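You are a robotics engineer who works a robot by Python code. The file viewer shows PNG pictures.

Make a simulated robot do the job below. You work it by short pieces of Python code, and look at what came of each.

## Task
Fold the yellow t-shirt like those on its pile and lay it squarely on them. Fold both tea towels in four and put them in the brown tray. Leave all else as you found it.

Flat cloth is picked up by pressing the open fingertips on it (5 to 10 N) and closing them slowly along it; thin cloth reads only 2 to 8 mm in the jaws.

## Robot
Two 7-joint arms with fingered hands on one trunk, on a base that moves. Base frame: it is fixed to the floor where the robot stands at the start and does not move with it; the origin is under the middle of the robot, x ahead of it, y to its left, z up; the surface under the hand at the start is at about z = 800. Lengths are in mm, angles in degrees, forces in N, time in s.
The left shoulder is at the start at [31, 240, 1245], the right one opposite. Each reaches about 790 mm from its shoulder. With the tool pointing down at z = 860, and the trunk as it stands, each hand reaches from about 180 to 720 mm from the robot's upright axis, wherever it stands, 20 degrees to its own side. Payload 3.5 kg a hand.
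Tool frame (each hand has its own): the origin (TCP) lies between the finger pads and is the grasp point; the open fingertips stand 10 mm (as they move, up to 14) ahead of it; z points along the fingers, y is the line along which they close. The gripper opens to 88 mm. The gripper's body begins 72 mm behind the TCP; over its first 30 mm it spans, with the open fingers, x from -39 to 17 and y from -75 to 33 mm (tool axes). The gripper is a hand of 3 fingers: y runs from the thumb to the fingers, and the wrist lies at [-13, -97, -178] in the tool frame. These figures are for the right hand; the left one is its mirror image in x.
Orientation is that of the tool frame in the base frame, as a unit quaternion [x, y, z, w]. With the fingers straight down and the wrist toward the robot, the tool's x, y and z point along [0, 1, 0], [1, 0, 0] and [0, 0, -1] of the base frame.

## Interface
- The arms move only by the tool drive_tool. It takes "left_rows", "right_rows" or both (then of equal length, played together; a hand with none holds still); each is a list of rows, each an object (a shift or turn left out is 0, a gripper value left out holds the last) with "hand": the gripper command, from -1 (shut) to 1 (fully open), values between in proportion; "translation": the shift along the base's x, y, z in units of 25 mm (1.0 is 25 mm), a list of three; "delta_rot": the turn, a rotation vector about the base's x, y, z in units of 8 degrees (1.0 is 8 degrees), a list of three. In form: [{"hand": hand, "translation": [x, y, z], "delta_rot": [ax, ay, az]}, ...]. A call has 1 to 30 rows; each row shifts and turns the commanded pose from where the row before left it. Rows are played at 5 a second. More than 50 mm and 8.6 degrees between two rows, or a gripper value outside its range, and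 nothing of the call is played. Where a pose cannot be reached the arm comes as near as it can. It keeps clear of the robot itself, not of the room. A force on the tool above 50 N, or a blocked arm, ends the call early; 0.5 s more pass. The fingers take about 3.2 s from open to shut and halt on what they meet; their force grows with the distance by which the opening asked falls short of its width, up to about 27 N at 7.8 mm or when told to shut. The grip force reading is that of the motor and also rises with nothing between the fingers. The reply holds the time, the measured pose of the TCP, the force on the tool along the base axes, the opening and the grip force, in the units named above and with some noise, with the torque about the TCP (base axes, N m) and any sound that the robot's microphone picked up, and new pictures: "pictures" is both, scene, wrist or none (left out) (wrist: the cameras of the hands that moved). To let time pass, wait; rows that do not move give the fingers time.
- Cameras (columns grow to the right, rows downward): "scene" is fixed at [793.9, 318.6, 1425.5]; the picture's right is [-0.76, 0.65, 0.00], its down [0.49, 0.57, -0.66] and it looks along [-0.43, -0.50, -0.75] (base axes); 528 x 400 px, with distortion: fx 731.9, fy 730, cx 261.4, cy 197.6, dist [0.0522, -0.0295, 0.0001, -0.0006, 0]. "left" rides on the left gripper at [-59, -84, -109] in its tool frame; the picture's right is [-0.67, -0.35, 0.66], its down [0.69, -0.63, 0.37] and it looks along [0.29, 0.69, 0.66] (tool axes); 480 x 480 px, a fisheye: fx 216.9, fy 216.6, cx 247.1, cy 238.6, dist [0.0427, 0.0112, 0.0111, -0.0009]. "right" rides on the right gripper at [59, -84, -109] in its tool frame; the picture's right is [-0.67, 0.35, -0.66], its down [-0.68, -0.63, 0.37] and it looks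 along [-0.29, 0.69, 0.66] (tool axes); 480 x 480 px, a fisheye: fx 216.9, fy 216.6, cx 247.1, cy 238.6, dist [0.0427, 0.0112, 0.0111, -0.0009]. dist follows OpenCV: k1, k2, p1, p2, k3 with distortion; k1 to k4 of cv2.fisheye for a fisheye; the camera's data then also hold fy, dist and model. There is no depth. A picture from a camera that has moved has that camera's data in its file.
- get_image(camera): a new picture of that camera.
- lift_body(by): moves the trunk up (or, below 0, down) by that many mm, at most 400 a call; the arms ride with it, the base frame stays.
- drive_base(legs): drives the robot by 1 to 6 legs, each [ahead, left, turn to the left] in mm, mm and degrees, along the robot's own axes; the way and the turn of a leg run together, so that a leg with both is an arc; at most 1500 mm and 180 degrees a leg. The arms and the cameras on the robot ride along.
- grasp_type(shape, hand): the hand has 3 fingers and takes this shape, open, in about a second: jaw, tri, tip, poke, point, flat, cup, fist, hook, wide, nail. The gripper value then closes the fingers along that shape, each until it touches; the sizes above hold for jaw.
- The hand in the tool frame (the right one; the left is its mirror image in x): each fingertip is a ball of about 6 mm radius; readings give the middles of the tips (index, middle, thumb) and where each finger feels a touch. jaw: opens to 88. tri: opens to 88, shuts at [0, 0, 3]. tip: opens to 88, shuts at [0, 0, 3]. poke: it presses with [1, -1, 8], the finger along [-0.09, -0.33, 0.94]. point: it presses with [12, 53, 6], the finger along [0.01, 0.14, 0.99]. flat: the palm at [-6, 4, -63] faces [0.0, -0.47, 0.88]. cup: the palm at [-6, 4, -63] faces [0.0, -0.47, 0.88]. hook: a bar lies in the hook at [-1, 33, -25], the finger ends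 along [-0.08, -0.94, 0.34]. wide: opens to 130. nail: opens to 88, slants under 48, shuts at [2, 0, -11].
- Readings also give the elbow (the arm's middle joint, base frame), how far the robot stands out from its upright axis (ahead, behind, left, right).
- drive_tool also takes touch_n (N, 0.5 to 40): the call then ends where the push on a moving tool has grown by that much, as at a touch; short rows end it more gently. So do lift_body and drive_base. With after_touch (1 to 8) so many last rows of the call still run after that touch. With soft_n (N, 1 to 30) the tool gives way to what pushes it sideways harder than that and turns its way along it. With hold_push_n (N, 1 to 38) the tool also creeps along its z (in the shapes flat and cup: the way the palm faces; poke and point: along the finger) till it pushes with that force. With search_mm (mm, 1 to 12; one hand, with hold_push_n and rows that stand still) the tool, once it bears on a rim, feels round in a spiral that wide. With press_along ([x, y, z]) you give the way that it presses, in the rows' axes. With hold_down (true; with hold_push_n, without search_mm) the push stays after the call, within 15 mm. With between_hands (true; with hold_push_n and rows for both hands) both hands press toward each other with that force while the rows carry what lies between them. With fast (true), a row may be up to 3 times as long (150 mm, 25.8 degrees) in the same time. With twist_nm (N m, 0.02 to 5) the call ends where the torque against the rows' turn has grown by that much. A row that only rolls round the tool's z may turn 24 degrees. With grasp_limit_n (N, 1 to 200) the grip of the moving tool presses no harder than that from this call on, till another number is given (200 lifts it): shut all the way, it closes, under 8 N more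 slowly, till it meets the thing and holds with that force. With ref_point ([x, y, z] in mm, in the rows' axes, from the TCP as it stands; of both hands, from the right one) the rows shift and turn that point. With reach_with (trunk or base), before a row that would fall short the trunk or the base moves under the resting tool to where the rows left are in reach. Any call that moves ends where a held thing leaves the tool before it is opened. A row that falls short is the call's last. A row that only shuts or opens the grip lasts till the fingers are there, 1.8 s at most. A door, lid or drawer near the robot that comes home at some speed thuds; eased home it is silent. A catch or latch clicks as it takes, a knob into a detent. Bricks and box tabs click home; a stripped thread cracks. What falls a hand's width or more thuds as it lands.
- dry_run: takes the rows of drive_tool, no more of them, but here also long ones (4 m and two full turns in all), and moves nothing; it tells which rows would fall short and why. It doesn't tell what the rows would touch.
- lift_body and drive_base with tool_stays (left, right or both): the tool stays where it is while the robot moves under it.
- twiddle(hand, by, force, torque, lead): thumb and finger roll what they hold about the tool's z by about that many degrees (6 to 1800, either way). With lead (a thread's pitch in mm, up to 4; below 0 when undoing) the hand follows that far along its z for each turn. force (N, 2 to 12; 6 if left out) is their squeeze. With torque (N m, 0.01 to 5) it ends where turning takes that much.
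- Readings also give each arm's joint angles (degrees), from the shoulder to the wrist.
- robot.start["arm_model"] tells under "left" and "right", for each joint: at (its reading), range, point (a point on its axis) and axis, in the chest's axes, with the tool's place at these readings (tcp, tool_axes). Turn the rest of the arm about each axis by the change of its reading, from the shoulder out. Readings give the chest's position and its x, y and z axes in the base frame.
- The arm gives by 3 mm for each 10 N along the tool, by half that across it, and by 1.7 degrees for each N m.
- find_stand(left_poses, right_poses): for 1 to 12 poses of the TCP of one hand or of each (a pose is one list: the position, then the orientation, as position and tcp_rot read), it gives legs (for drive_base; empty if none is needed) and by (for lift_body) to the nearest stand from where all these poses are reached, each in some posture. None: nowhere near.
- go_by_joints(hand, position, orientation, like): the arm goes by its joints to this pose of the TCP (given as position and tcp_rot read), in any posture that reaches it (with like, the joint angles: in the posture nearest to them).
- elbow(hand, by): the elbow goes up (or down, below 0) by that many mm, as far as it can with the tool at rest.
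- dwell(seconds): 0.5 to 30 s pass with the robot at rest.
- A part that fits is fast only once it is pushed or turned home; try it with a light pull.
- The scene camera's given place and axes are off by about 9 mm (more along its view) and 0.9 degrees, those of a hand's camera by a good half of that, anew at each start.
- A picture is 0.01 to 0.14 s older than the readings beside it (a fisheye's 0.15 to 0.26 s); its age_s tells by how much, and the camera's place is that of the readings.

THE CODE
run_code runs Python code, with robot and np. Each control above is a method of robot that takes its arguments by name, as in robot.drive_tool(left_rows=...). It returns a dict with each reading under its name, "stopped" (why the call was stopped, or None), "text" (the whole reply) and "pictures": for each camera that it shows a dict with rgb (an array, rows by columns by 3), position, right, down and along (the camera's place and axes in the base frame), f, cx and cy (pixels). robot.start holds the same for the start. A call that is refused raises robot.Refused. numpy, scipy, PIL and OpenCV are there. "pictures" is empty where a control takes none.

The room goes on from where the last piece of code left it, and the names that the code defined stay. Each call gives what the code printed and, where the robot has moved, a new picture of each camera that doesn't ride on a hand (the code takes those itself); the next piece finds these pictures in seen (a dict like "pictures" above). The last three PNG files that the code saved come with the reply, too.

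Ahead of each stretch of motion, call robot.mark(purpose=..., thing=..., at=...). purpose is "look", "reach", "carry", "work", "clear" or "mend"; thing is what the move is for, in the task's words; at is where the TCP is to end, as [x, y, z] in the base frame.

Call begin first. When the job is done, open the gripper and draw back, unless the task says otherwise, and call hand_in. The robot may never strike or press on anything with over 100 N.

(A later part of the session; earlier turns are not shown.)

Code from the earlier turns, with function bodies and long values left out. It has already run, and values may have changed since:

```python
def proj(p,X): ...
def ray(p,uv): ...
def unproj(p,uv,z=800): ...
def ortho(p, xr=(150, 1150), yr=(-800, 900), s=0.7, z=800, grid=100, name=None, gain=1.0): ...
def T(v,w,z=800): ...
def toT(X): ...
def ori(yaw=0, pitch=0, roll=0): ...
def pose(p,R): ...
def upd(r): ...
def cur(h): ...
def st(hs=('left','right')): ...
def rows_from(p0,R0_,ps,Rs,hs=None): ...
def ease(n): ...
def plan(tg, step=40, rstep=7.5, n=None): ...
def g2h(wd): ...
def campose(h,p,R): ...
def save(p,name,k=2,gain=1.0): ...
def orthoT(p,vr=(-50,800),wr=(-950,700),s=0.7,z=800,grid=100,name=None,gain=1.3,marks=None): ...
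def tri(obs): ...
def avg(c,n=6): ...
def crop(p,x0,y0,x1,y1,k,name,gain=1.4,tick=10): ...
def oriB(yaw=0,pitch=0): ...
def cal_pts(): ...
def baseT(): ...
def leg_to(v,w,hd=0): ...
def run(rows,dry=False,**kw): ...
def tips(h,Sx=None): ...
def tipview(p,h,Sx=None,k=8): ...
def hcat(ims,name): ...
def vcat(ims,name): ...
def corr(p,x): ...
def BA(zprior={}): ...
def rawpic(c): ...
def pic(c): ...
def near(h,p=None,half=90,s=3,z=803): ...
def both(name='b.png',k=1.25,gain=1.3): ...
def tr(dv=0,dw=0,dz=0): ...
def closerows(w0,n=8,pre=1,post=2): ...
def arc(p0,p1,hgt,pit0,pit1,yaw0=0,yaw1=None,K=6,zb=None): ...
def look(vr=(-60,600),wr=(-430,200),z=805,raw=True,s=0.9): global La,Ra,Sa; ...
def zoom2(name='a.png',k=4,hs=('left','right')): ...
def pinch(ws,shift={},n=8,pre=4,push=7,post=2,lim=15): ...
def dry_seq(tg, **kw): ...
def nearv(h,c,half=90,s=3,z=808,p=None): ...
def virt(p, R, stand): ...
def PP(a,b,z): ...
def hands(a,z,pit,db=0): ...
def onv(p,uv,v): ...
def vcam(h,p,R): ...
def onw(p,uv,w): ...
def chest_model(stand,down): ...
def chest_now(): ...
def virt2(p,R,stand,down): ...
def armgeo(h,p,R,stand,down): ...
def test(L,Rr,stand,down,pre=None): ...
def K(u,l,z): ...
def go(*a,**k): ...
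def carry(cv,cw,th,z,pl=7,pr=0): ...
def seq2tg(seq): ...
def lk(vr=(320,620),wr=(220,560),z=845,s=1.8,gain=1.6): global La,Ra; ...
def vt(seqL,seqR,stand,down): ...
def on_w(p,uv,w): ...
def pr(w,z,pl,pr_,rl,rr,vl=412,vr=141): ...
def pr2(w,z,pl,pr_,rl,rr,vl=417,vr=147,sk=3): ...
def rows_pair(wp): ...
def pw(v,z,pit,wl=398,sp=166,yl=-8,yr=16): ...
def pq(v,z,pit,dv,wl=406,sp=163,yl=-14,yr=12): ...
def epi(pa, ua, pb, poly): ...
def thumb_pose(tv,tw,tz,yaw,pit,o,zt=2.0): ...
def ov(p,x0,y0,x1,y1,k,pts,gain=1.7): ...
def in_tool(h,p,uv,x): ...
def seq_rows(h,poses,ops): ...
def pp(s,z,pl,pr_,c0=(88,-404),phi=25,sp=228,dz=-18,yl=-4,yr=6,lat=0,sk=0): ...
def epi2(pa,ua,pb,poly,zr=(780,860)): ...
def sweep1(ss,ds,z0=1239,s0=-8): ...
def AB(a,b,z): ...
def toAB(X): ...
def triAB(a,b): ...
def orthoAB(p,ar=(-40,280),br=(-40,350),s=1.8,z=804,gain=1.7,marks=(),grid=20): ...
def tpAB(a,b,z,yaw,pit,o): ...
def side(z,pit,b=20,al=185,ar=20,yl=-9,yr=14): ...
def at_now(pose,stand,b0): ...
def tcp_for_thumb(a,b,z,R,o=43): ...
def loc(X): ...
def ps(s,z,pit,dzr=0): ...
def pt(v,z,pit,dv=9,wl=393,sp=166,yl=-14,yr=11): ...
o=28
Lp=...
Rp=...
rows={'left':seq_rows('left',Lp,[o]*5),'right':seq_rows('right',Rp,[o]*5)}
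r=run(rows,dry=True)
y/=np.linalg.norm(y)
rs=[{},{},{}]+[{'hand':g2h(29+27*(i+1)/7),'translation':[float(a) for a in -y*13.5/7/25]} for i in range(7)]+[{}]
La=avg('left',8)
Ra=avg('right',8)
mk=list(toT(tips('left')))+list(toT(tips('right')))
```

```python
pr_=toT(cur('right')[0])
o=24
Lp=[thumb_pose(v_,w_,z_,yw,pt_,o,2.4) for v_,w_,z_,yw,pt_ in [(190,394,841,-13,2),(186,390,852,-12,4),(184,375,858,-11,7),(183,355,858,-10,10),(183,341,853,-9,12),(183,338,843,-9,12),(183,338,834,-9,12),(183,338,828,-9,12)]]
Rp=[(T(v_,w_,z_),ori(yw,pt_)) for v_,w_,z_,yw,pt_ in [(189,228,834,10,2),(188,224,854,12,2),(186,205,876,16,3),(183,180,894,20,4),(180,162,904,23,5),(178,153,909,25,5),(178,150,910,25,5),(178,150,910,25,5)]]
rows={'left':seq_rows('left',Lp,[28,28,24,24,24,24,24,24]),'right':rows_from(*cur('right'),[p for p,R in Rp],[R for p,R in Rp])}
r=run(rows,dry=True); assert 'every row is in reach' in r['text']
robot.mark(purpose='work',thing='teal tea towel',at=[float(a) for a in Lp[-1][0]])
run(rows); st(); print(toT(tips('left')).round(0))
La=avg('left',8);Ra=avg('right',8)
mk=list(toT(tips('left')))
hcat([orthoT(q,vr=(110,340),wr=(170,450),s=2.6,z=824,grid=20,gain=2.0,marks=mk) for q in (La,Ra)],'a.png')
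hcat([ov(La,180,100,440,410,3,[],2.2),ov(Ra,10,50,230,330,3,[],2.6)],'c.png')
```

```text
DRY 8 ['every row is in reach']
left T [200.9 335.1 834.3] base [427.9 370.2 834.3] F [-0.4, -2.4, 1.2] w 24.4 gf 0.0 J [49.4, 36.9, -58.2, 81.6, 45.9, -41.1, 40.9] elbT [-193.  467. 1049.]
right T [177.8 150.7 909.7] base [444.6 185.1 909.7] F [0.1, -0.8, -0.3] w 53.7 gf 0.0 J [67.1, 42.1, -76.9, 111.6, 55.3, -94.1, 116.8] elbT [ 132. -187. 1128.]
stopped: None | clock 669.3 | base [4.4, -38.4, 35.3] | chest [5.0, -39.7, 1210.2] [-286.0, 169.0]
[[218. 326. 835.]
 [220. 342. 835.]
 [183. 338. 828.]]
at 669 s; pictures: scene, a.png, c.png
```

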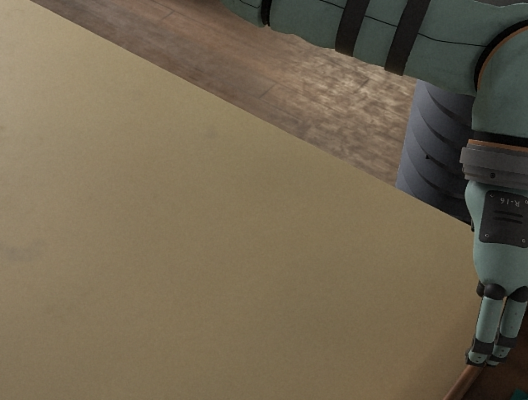

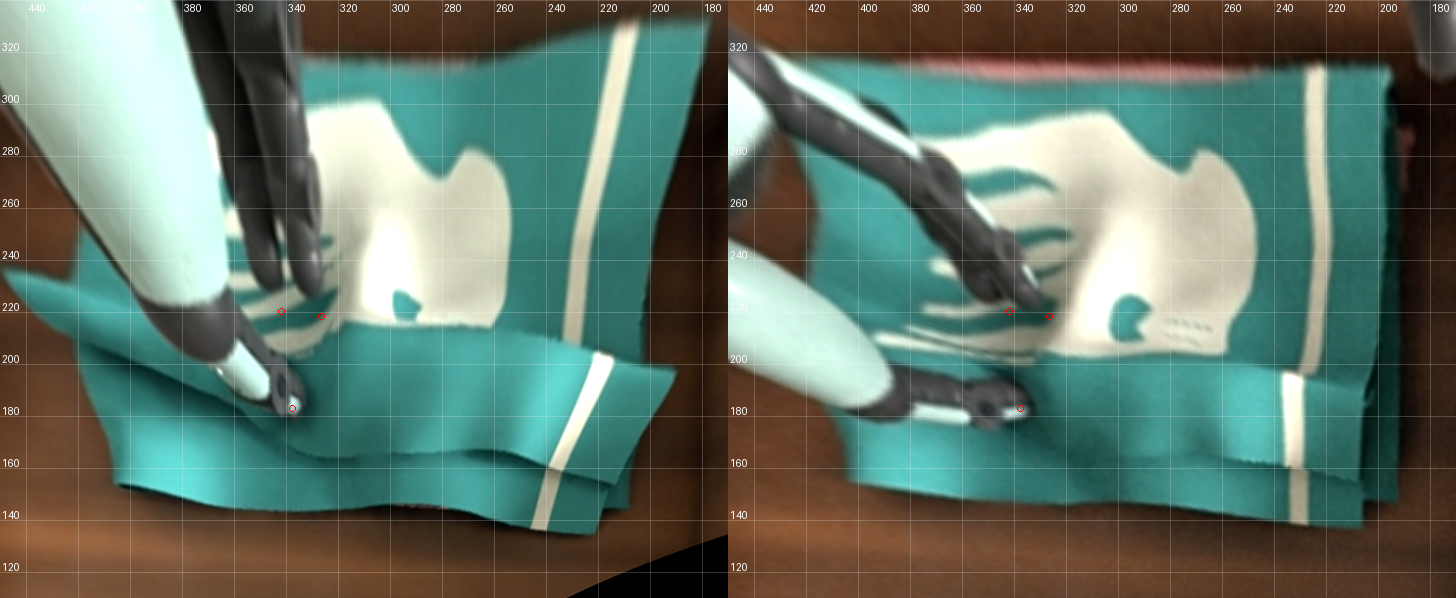

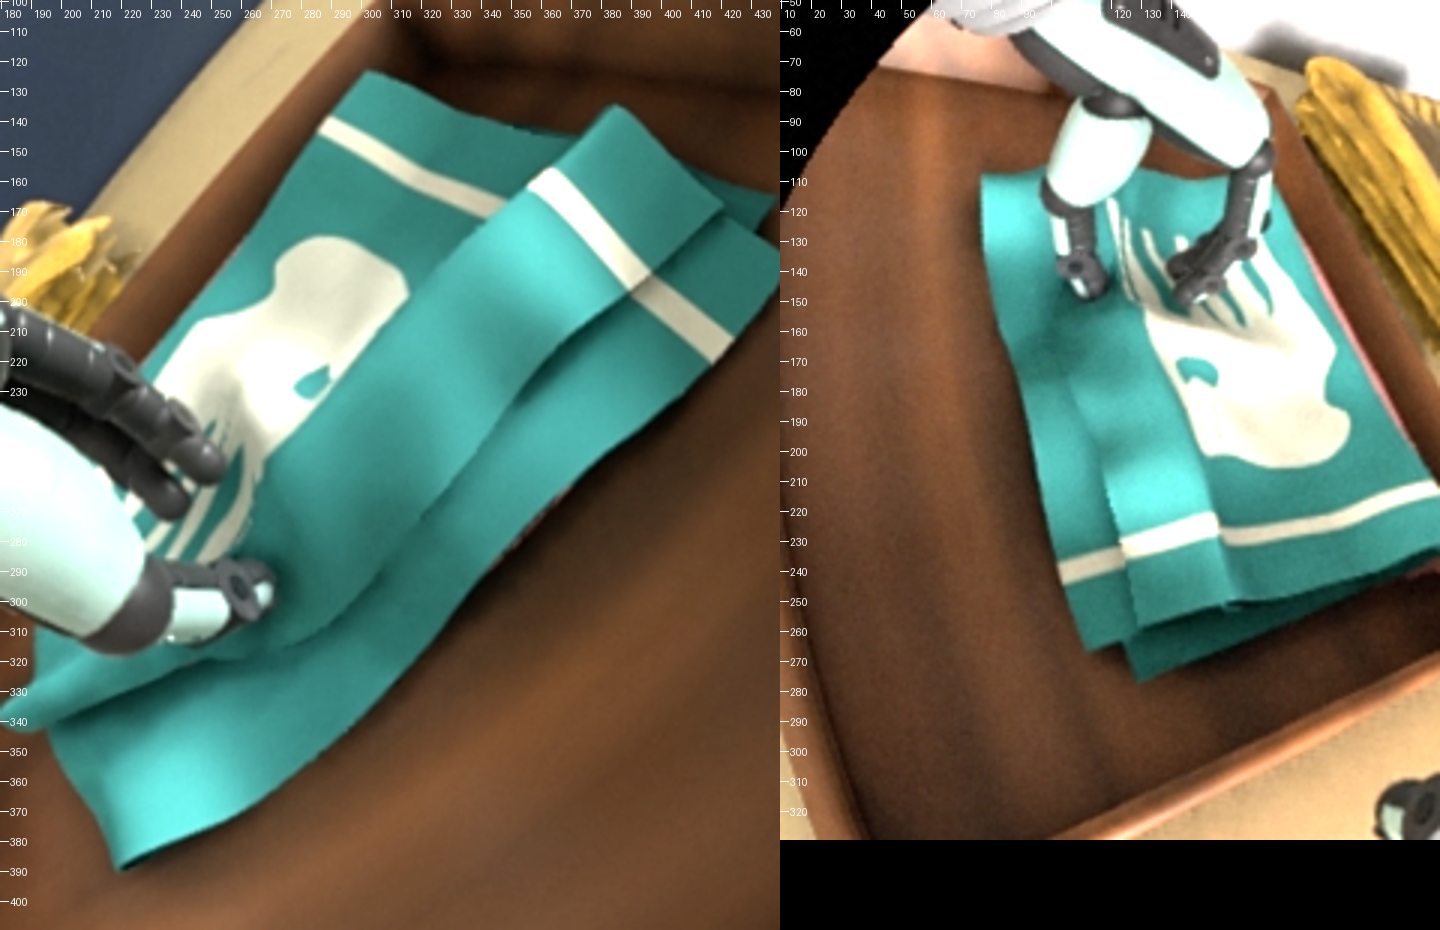

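```python
robot.mark(purpose='work',thing='teal tea towel',at=[float(a) for a in T(181,335,826)])
rs=[{},{},{}]+[{'translation':tr(-21/6,0,0)} for i in range(6)]
run({'left':rs},hold_push_n=4.5); st(['left']); print(toT(tips('left')).round(0))
La=avg('left',8);Ra=avg('right',8)
mk=list(toT(tips('left')))
hcat([orthoT(q,vr=(100,340),wr=(170,450),s=2.6,z=822,grid=20,gain=2.0,marks=mk) for q in (La,Ra)],'a.png')
hcat([ov(La,150,100,440,410,3,[],2.2),ov(Ra,10,50,230,330,3,[],2.6)],'c.png')
```

```text
left T [182.8 334.3 824.3] base [410.4 365.6 824.3] F [5.2, -1.1, 3.3] w 22.3 gf 0.0 J [46.1, 38.1, -57.4, 84.9, 42.9, -41.4, 42.3] elbT [-208.  471. 1040.]
stopped: None | clock 671.6 | base [4.4, -38.4, 35.3] | chest [4.8, -40.1, 1210.2] [-286.0, 169.0]
[[200. 326. 825.]
 [202. 341. 825.]
 [167. 336. 819.]]
at 672 s; pictures: scene, a.png, c.png
```

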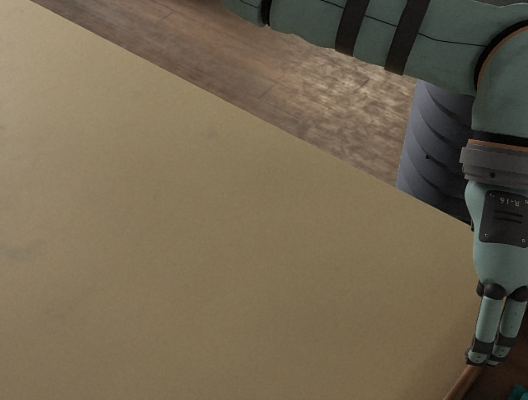

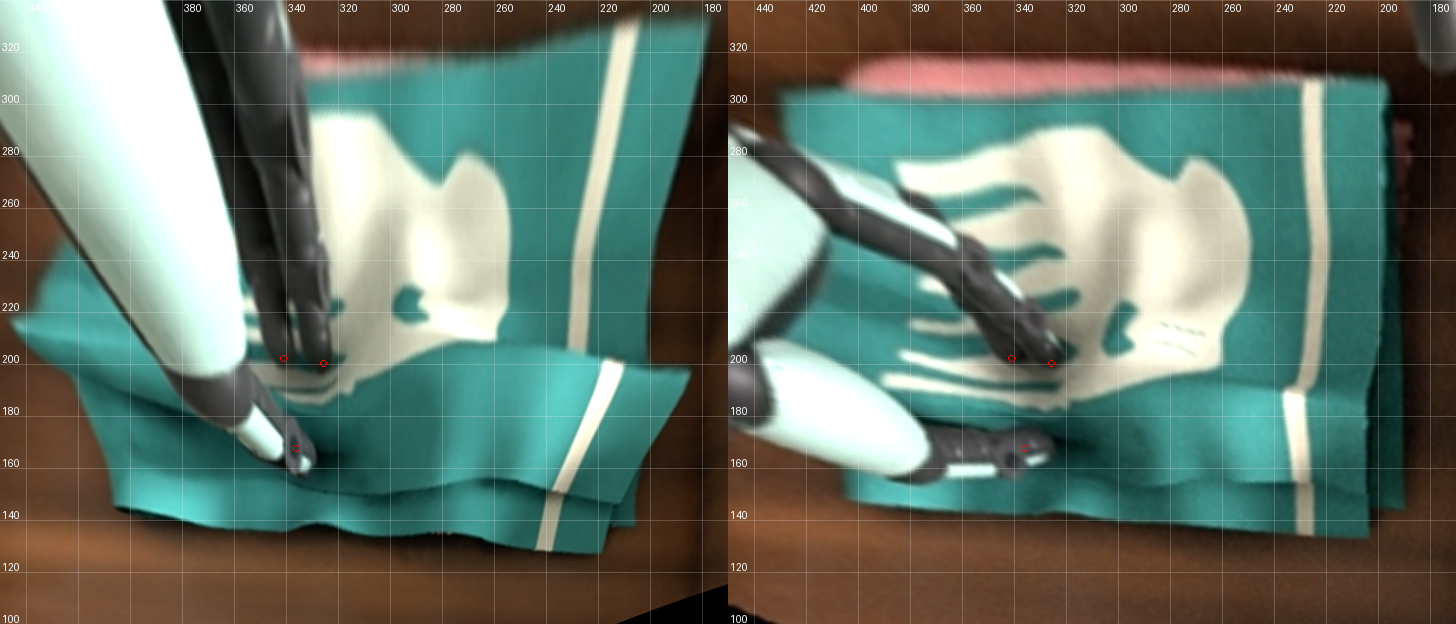

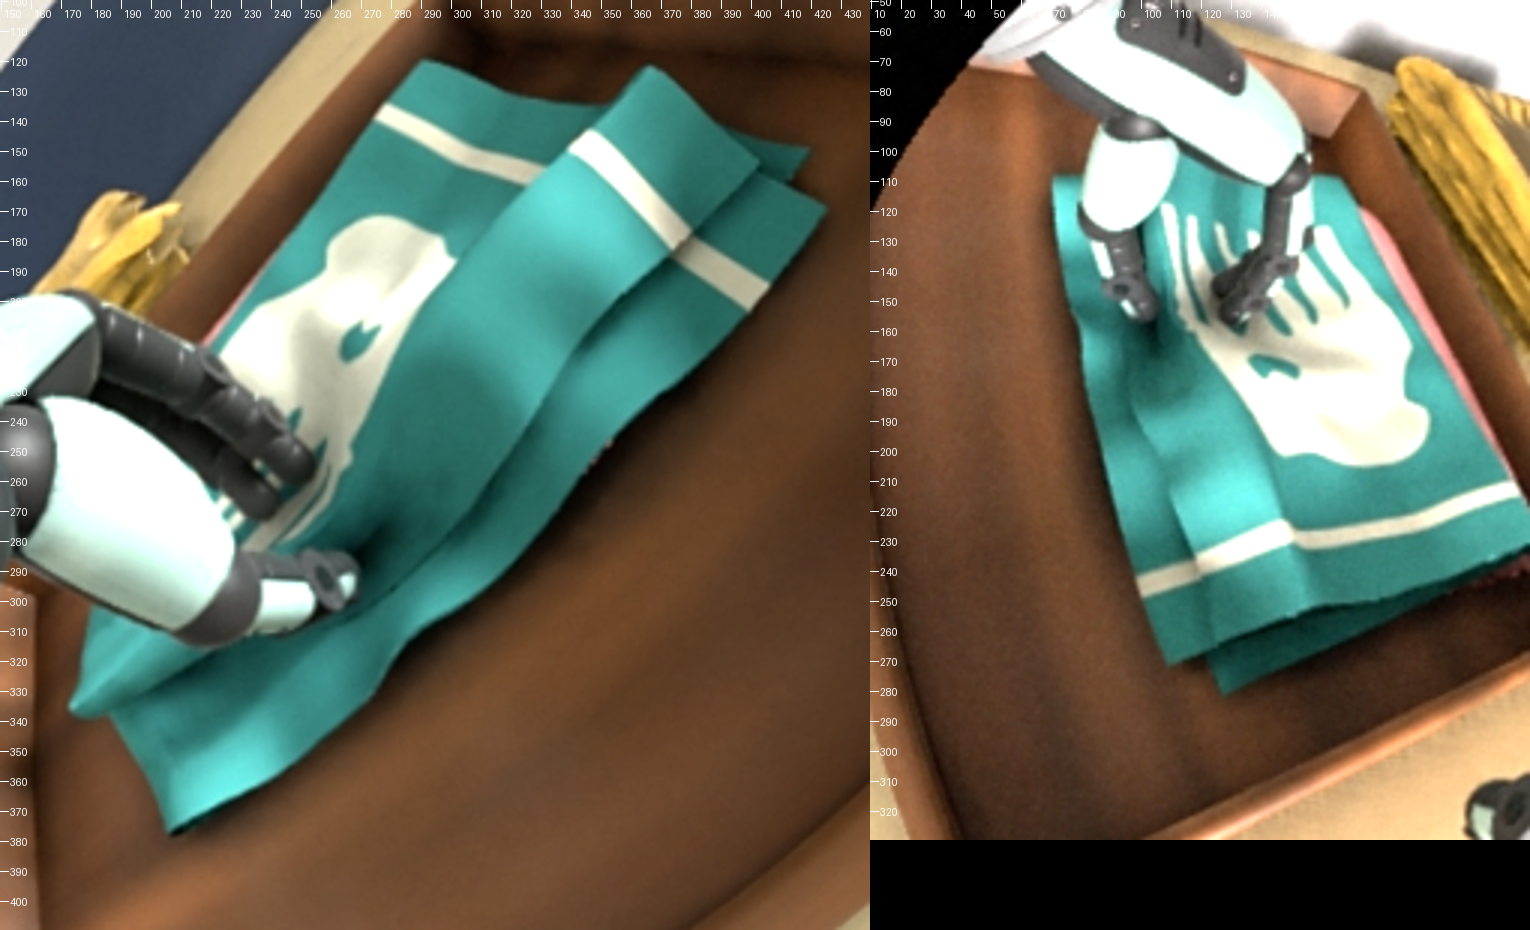

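```python
robot.mark(purpose='clear',thing='teal tea towel',at=[float(a) for a in T(185,405,885)])
go({'left':[(T(184,335,850),ori(-9,12)),(T(184,365,876),ori(-10,11)),(T(184,410,886),ori(-12,10))]},step=18)
st()
La=avg('left',10);Ra=avg('right',10)
mk=list(toT(tips('left')))
hcat([orthoT(q,vr=(100,340),wr=(170,450),s=2.6,z=826,grid=20,gain=2.0,marks=mk) for q in (La,Ra)],'a.png')
hcat([ov(La,225,90,465,350,3,[],2.2),ov(Ra,40,70,220,300,4,[],2.4)],'c.png')
```

```text
DRY 7 ['every row is in reach']
left T [184.6 410.2 883.6] base [396.  440.1 883.6] F [-1.2, -4.1, 0.0] w 22.5 gf 0.1 J [54.9, 50.1, -60.4, 83.8, 70.3, -38.4, 22.9] elbT [-213.  513. 1105.]
right T [177.7 150.6 910.2] base [444.5 185.  910.2] F [0.5, -1.0, -0.3] w 53.7 gf 0.2 J [67.2, 42.1, -76.8, 111.7, 55.4, -94.2, 116.8] elbT [ 133. -188. 1128.]
stopped: None | clock 674.1 | base [4.4, -38.4, 35.3] | chest [4.9, -39.3, 1210.2] [-286.0, 169.0]
at 674 s; pictures: scene, a.png, c.png
```

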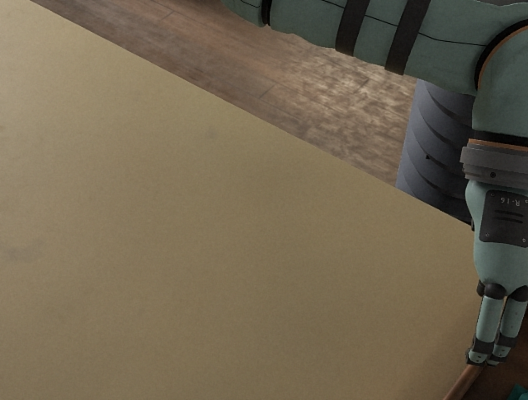

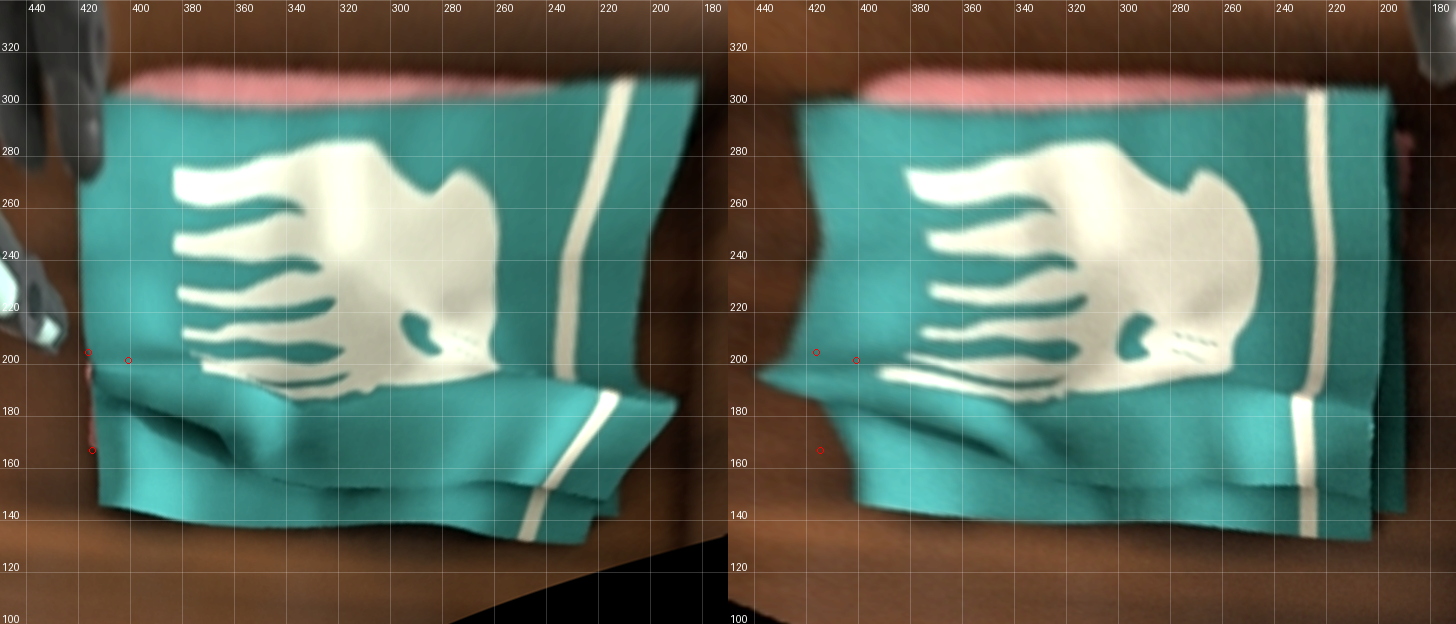

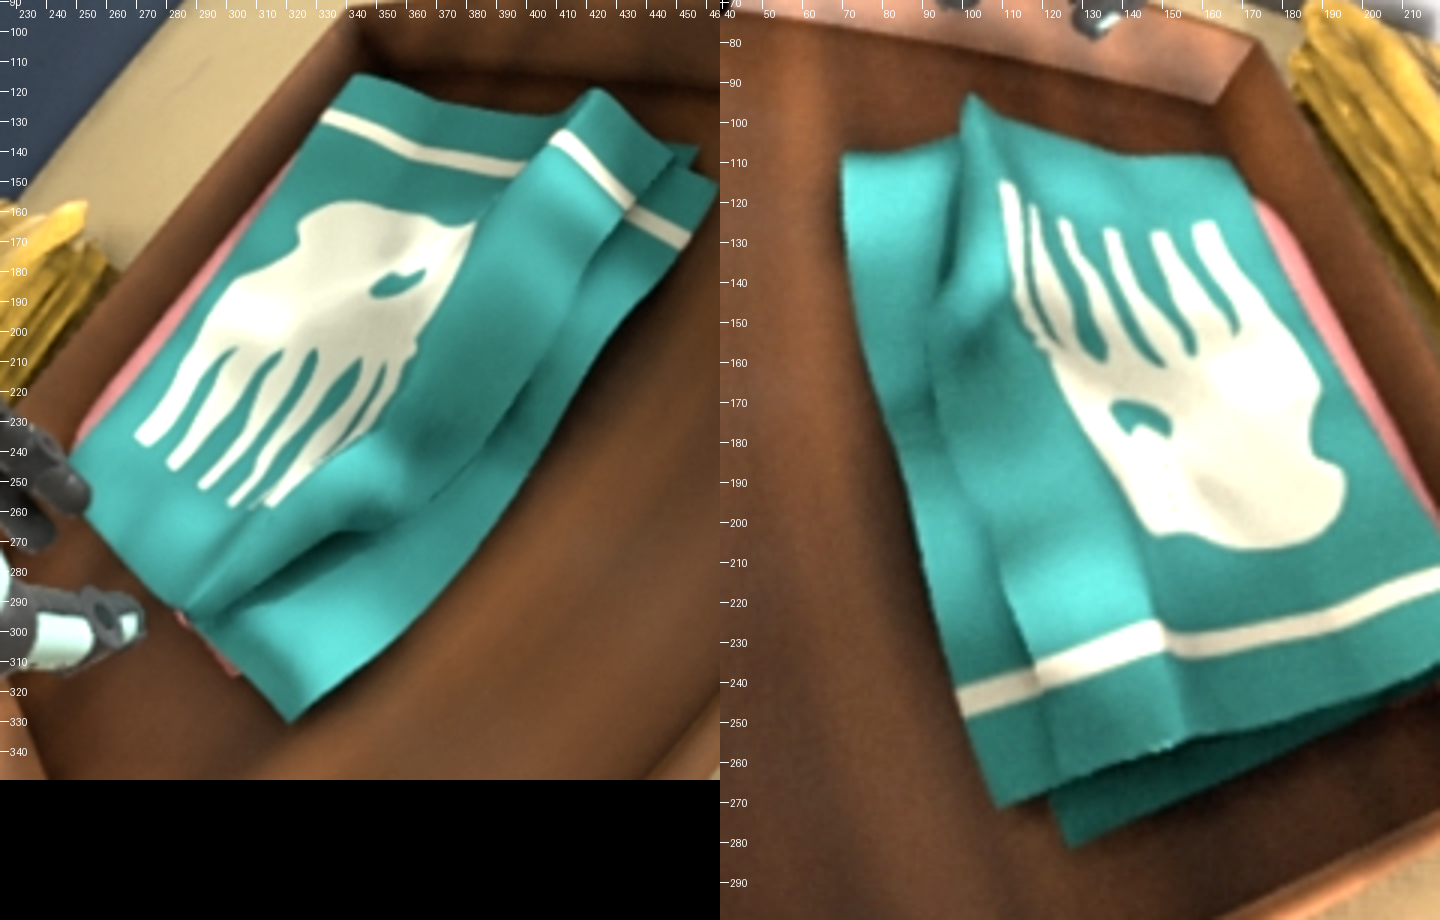

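```python
La=avg('left',16);Ra=avg('right',16)
hcat([ov(La,265,220,375,335,7,[],2.4),ov(Ra,60,85,150,185,8,[],2.4)],'a.png')
for nm,a,b in [('fin end',(287,292),(102,93)),('trunk end',(314,257),(110,115)),('leg2',(302,257),(117,121)),('leg3',(292,251),(125,125)),('leg4',(281,245),(137,127)),('hem L',(321,330),(70,108)),('bump',(345,245),(104,140)),('crest R stripe',(411,134),(149,229))]:
    X,e=tri([(La,a),(Ra,b)]); print(nm,X.round(0),e)
print(toT(La['position']),toT(Ra['position']))
```

```text
fin end [181. 407. 846.] [0.1, 0.1]
trunk end [185. 372. 842.] [0.6, 0.6]
leg2 [202. 378. 831.] [3.3, 3.3]
leg3 [218. 379. 827.] [6.1, 6.1]
leg4 [239. 382. 824.] [7.0, 7.0]
hem L [151. 414. 816.] [0.7, 0.7]
bump [178. 347. 826.] [1.8, 1.8]
crest R stripe [180. 225. 837.] [0.0, 0.0]
[ 68.12675494 373.38934062 979.31898248] [  75.55309533  164.33540085 1006.69033383]
at 674 s; pictures: a.png
```

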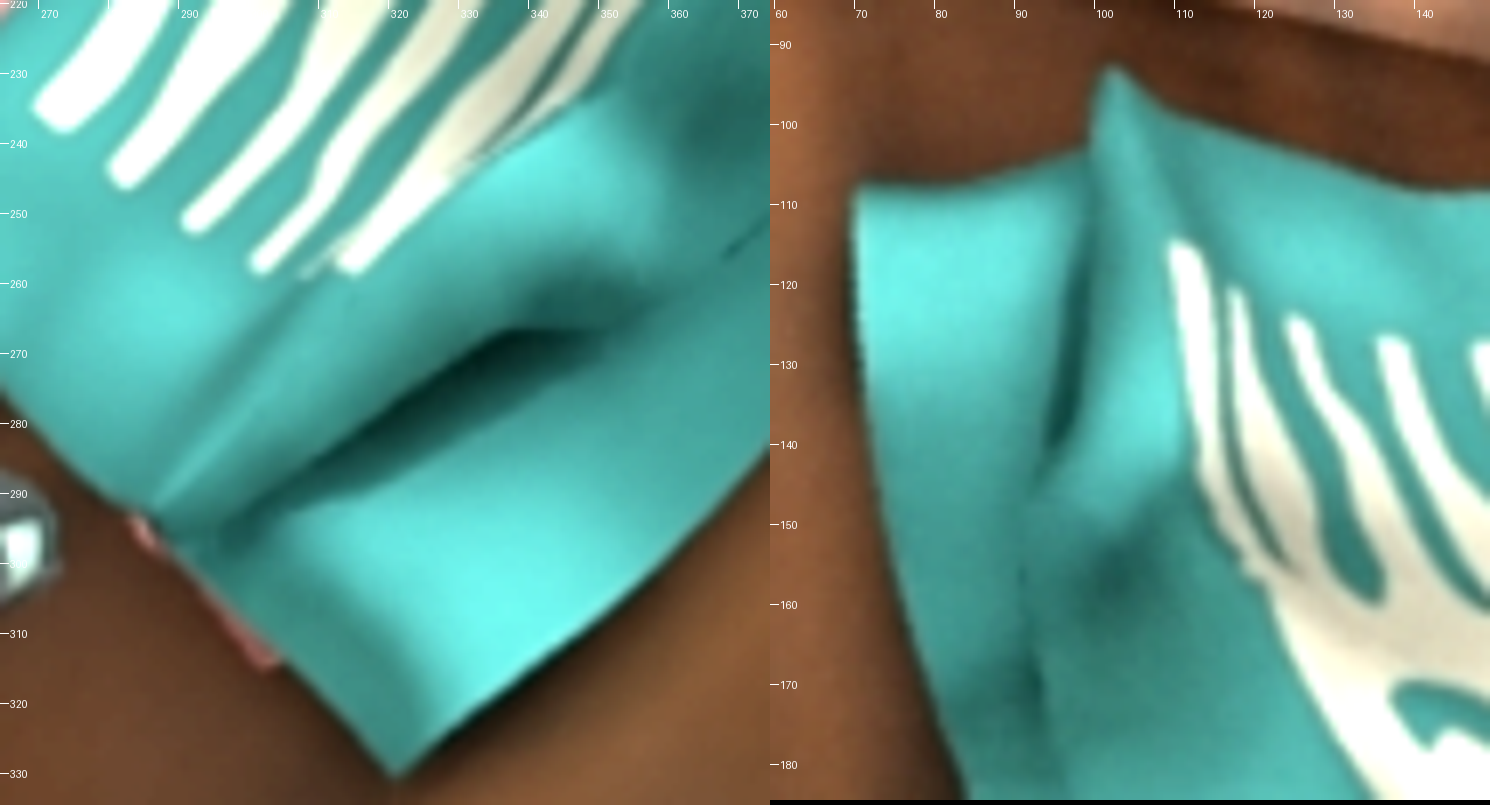

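```python
robot.mark(purpose='clear',thing='teal tea towel',at=[float(a) for a in T(90,380,1030)])
go({'left':[(T(160,402,950),ori(-8,14)),(T(95,380,1030),ori(0,20))],'right':[(T(160,140,965),ori(24,12)),(T(105,115,1030),ori(22,20))]},grip={'left':88,'right':88},n=13)
st()
La=avg('left',10);Ra=avg('right',10);Sa=avg('scene',4)
both(k=1.5,gain=1.7)
hcat([orthoT(q,vr=(20,380),wr=(120,560),s=1.7,z=842,grid=20,gain=1.9) for q in (La,Ra)],'a.png')
hcat([orthoT(q,vr=(330,660),wr=(220,620),s=1.85,z=860,grid=20,gain=1.9) for q in (La,Ra)],'c.png')
```

```text
DRY 13 ['every row is in reach']
left T [  94.4  379.6 1029.8] base [ 314.4  391.  1029.8] F [0.0, -4.9, -2.2] w 86.8 gf 0.1 J [47.1, 67.9, -43.9, 126.4, 53.5, -63.5, 69.6] elbT [-295.  554. 1145.]
right T [ 104.8  115.6 1030.2] base [ 380.8  135.3 1030.2] F [-1.2, 2.0, -0.7] w 82.0 gf 0.2 J [72.2, 43.5, -72.7, 140.4, 74.6, -140.8, 153.4] elbT [ 140. -183. 1156.]
stopped: None | clock 677.1 | base [4.4, -38.4, 35.3] | chest [4.2, -39.5, 1209.3] [-286.0, 169.0]
at 677 s; pictures: scene, b.png, a.png, c.png
```

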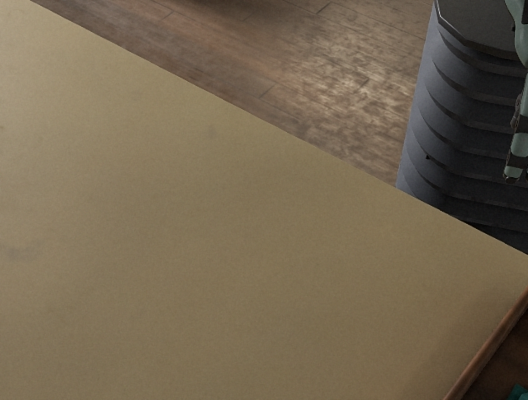

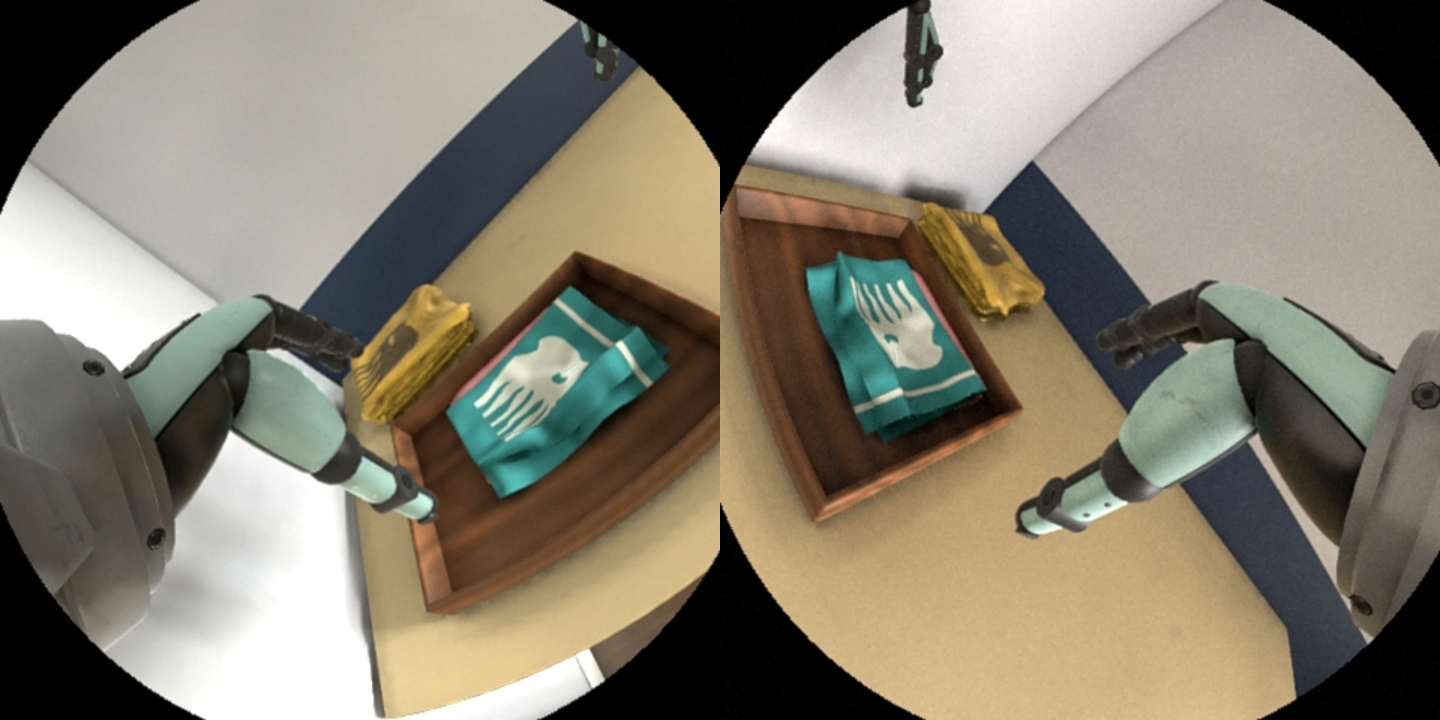

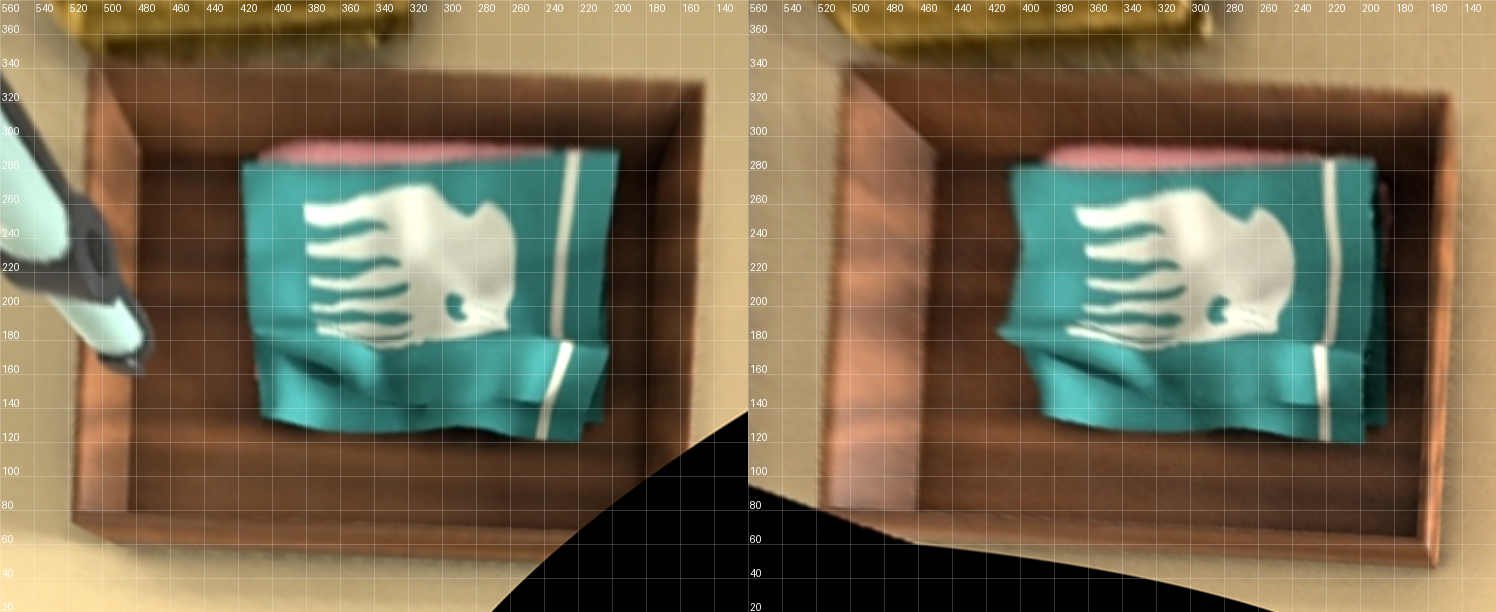

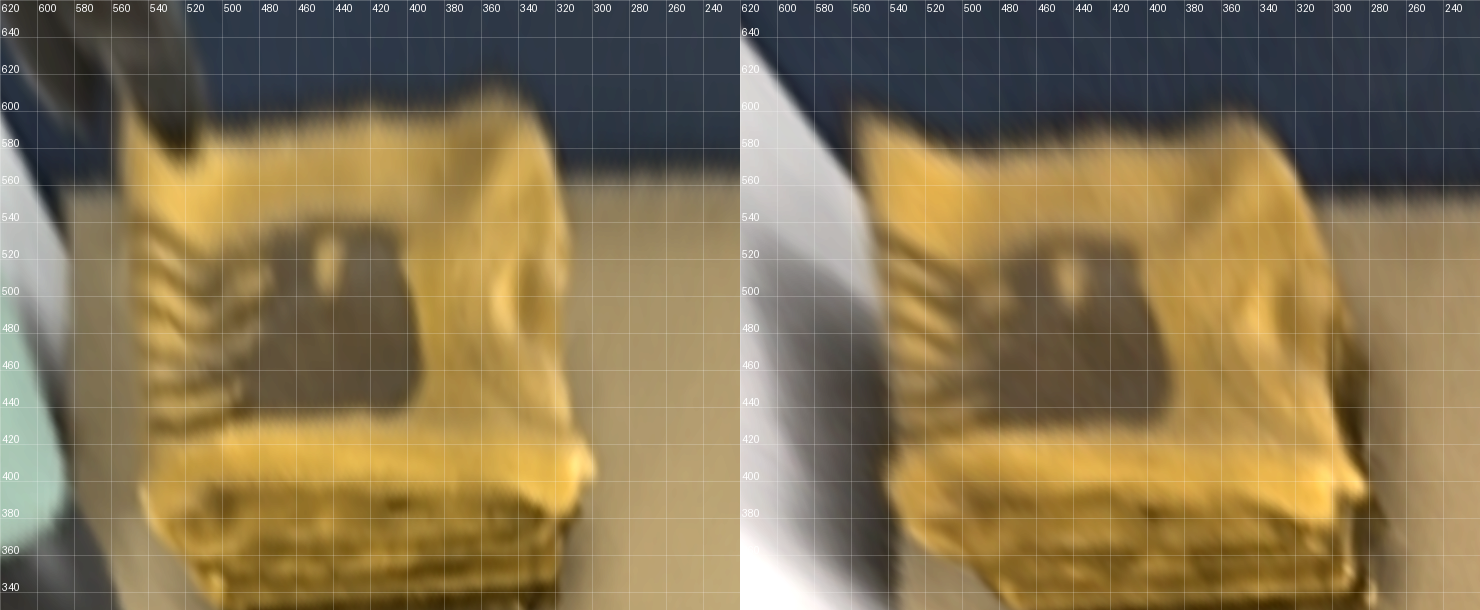

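Request:
hand_in()

```text
Handed in.
```

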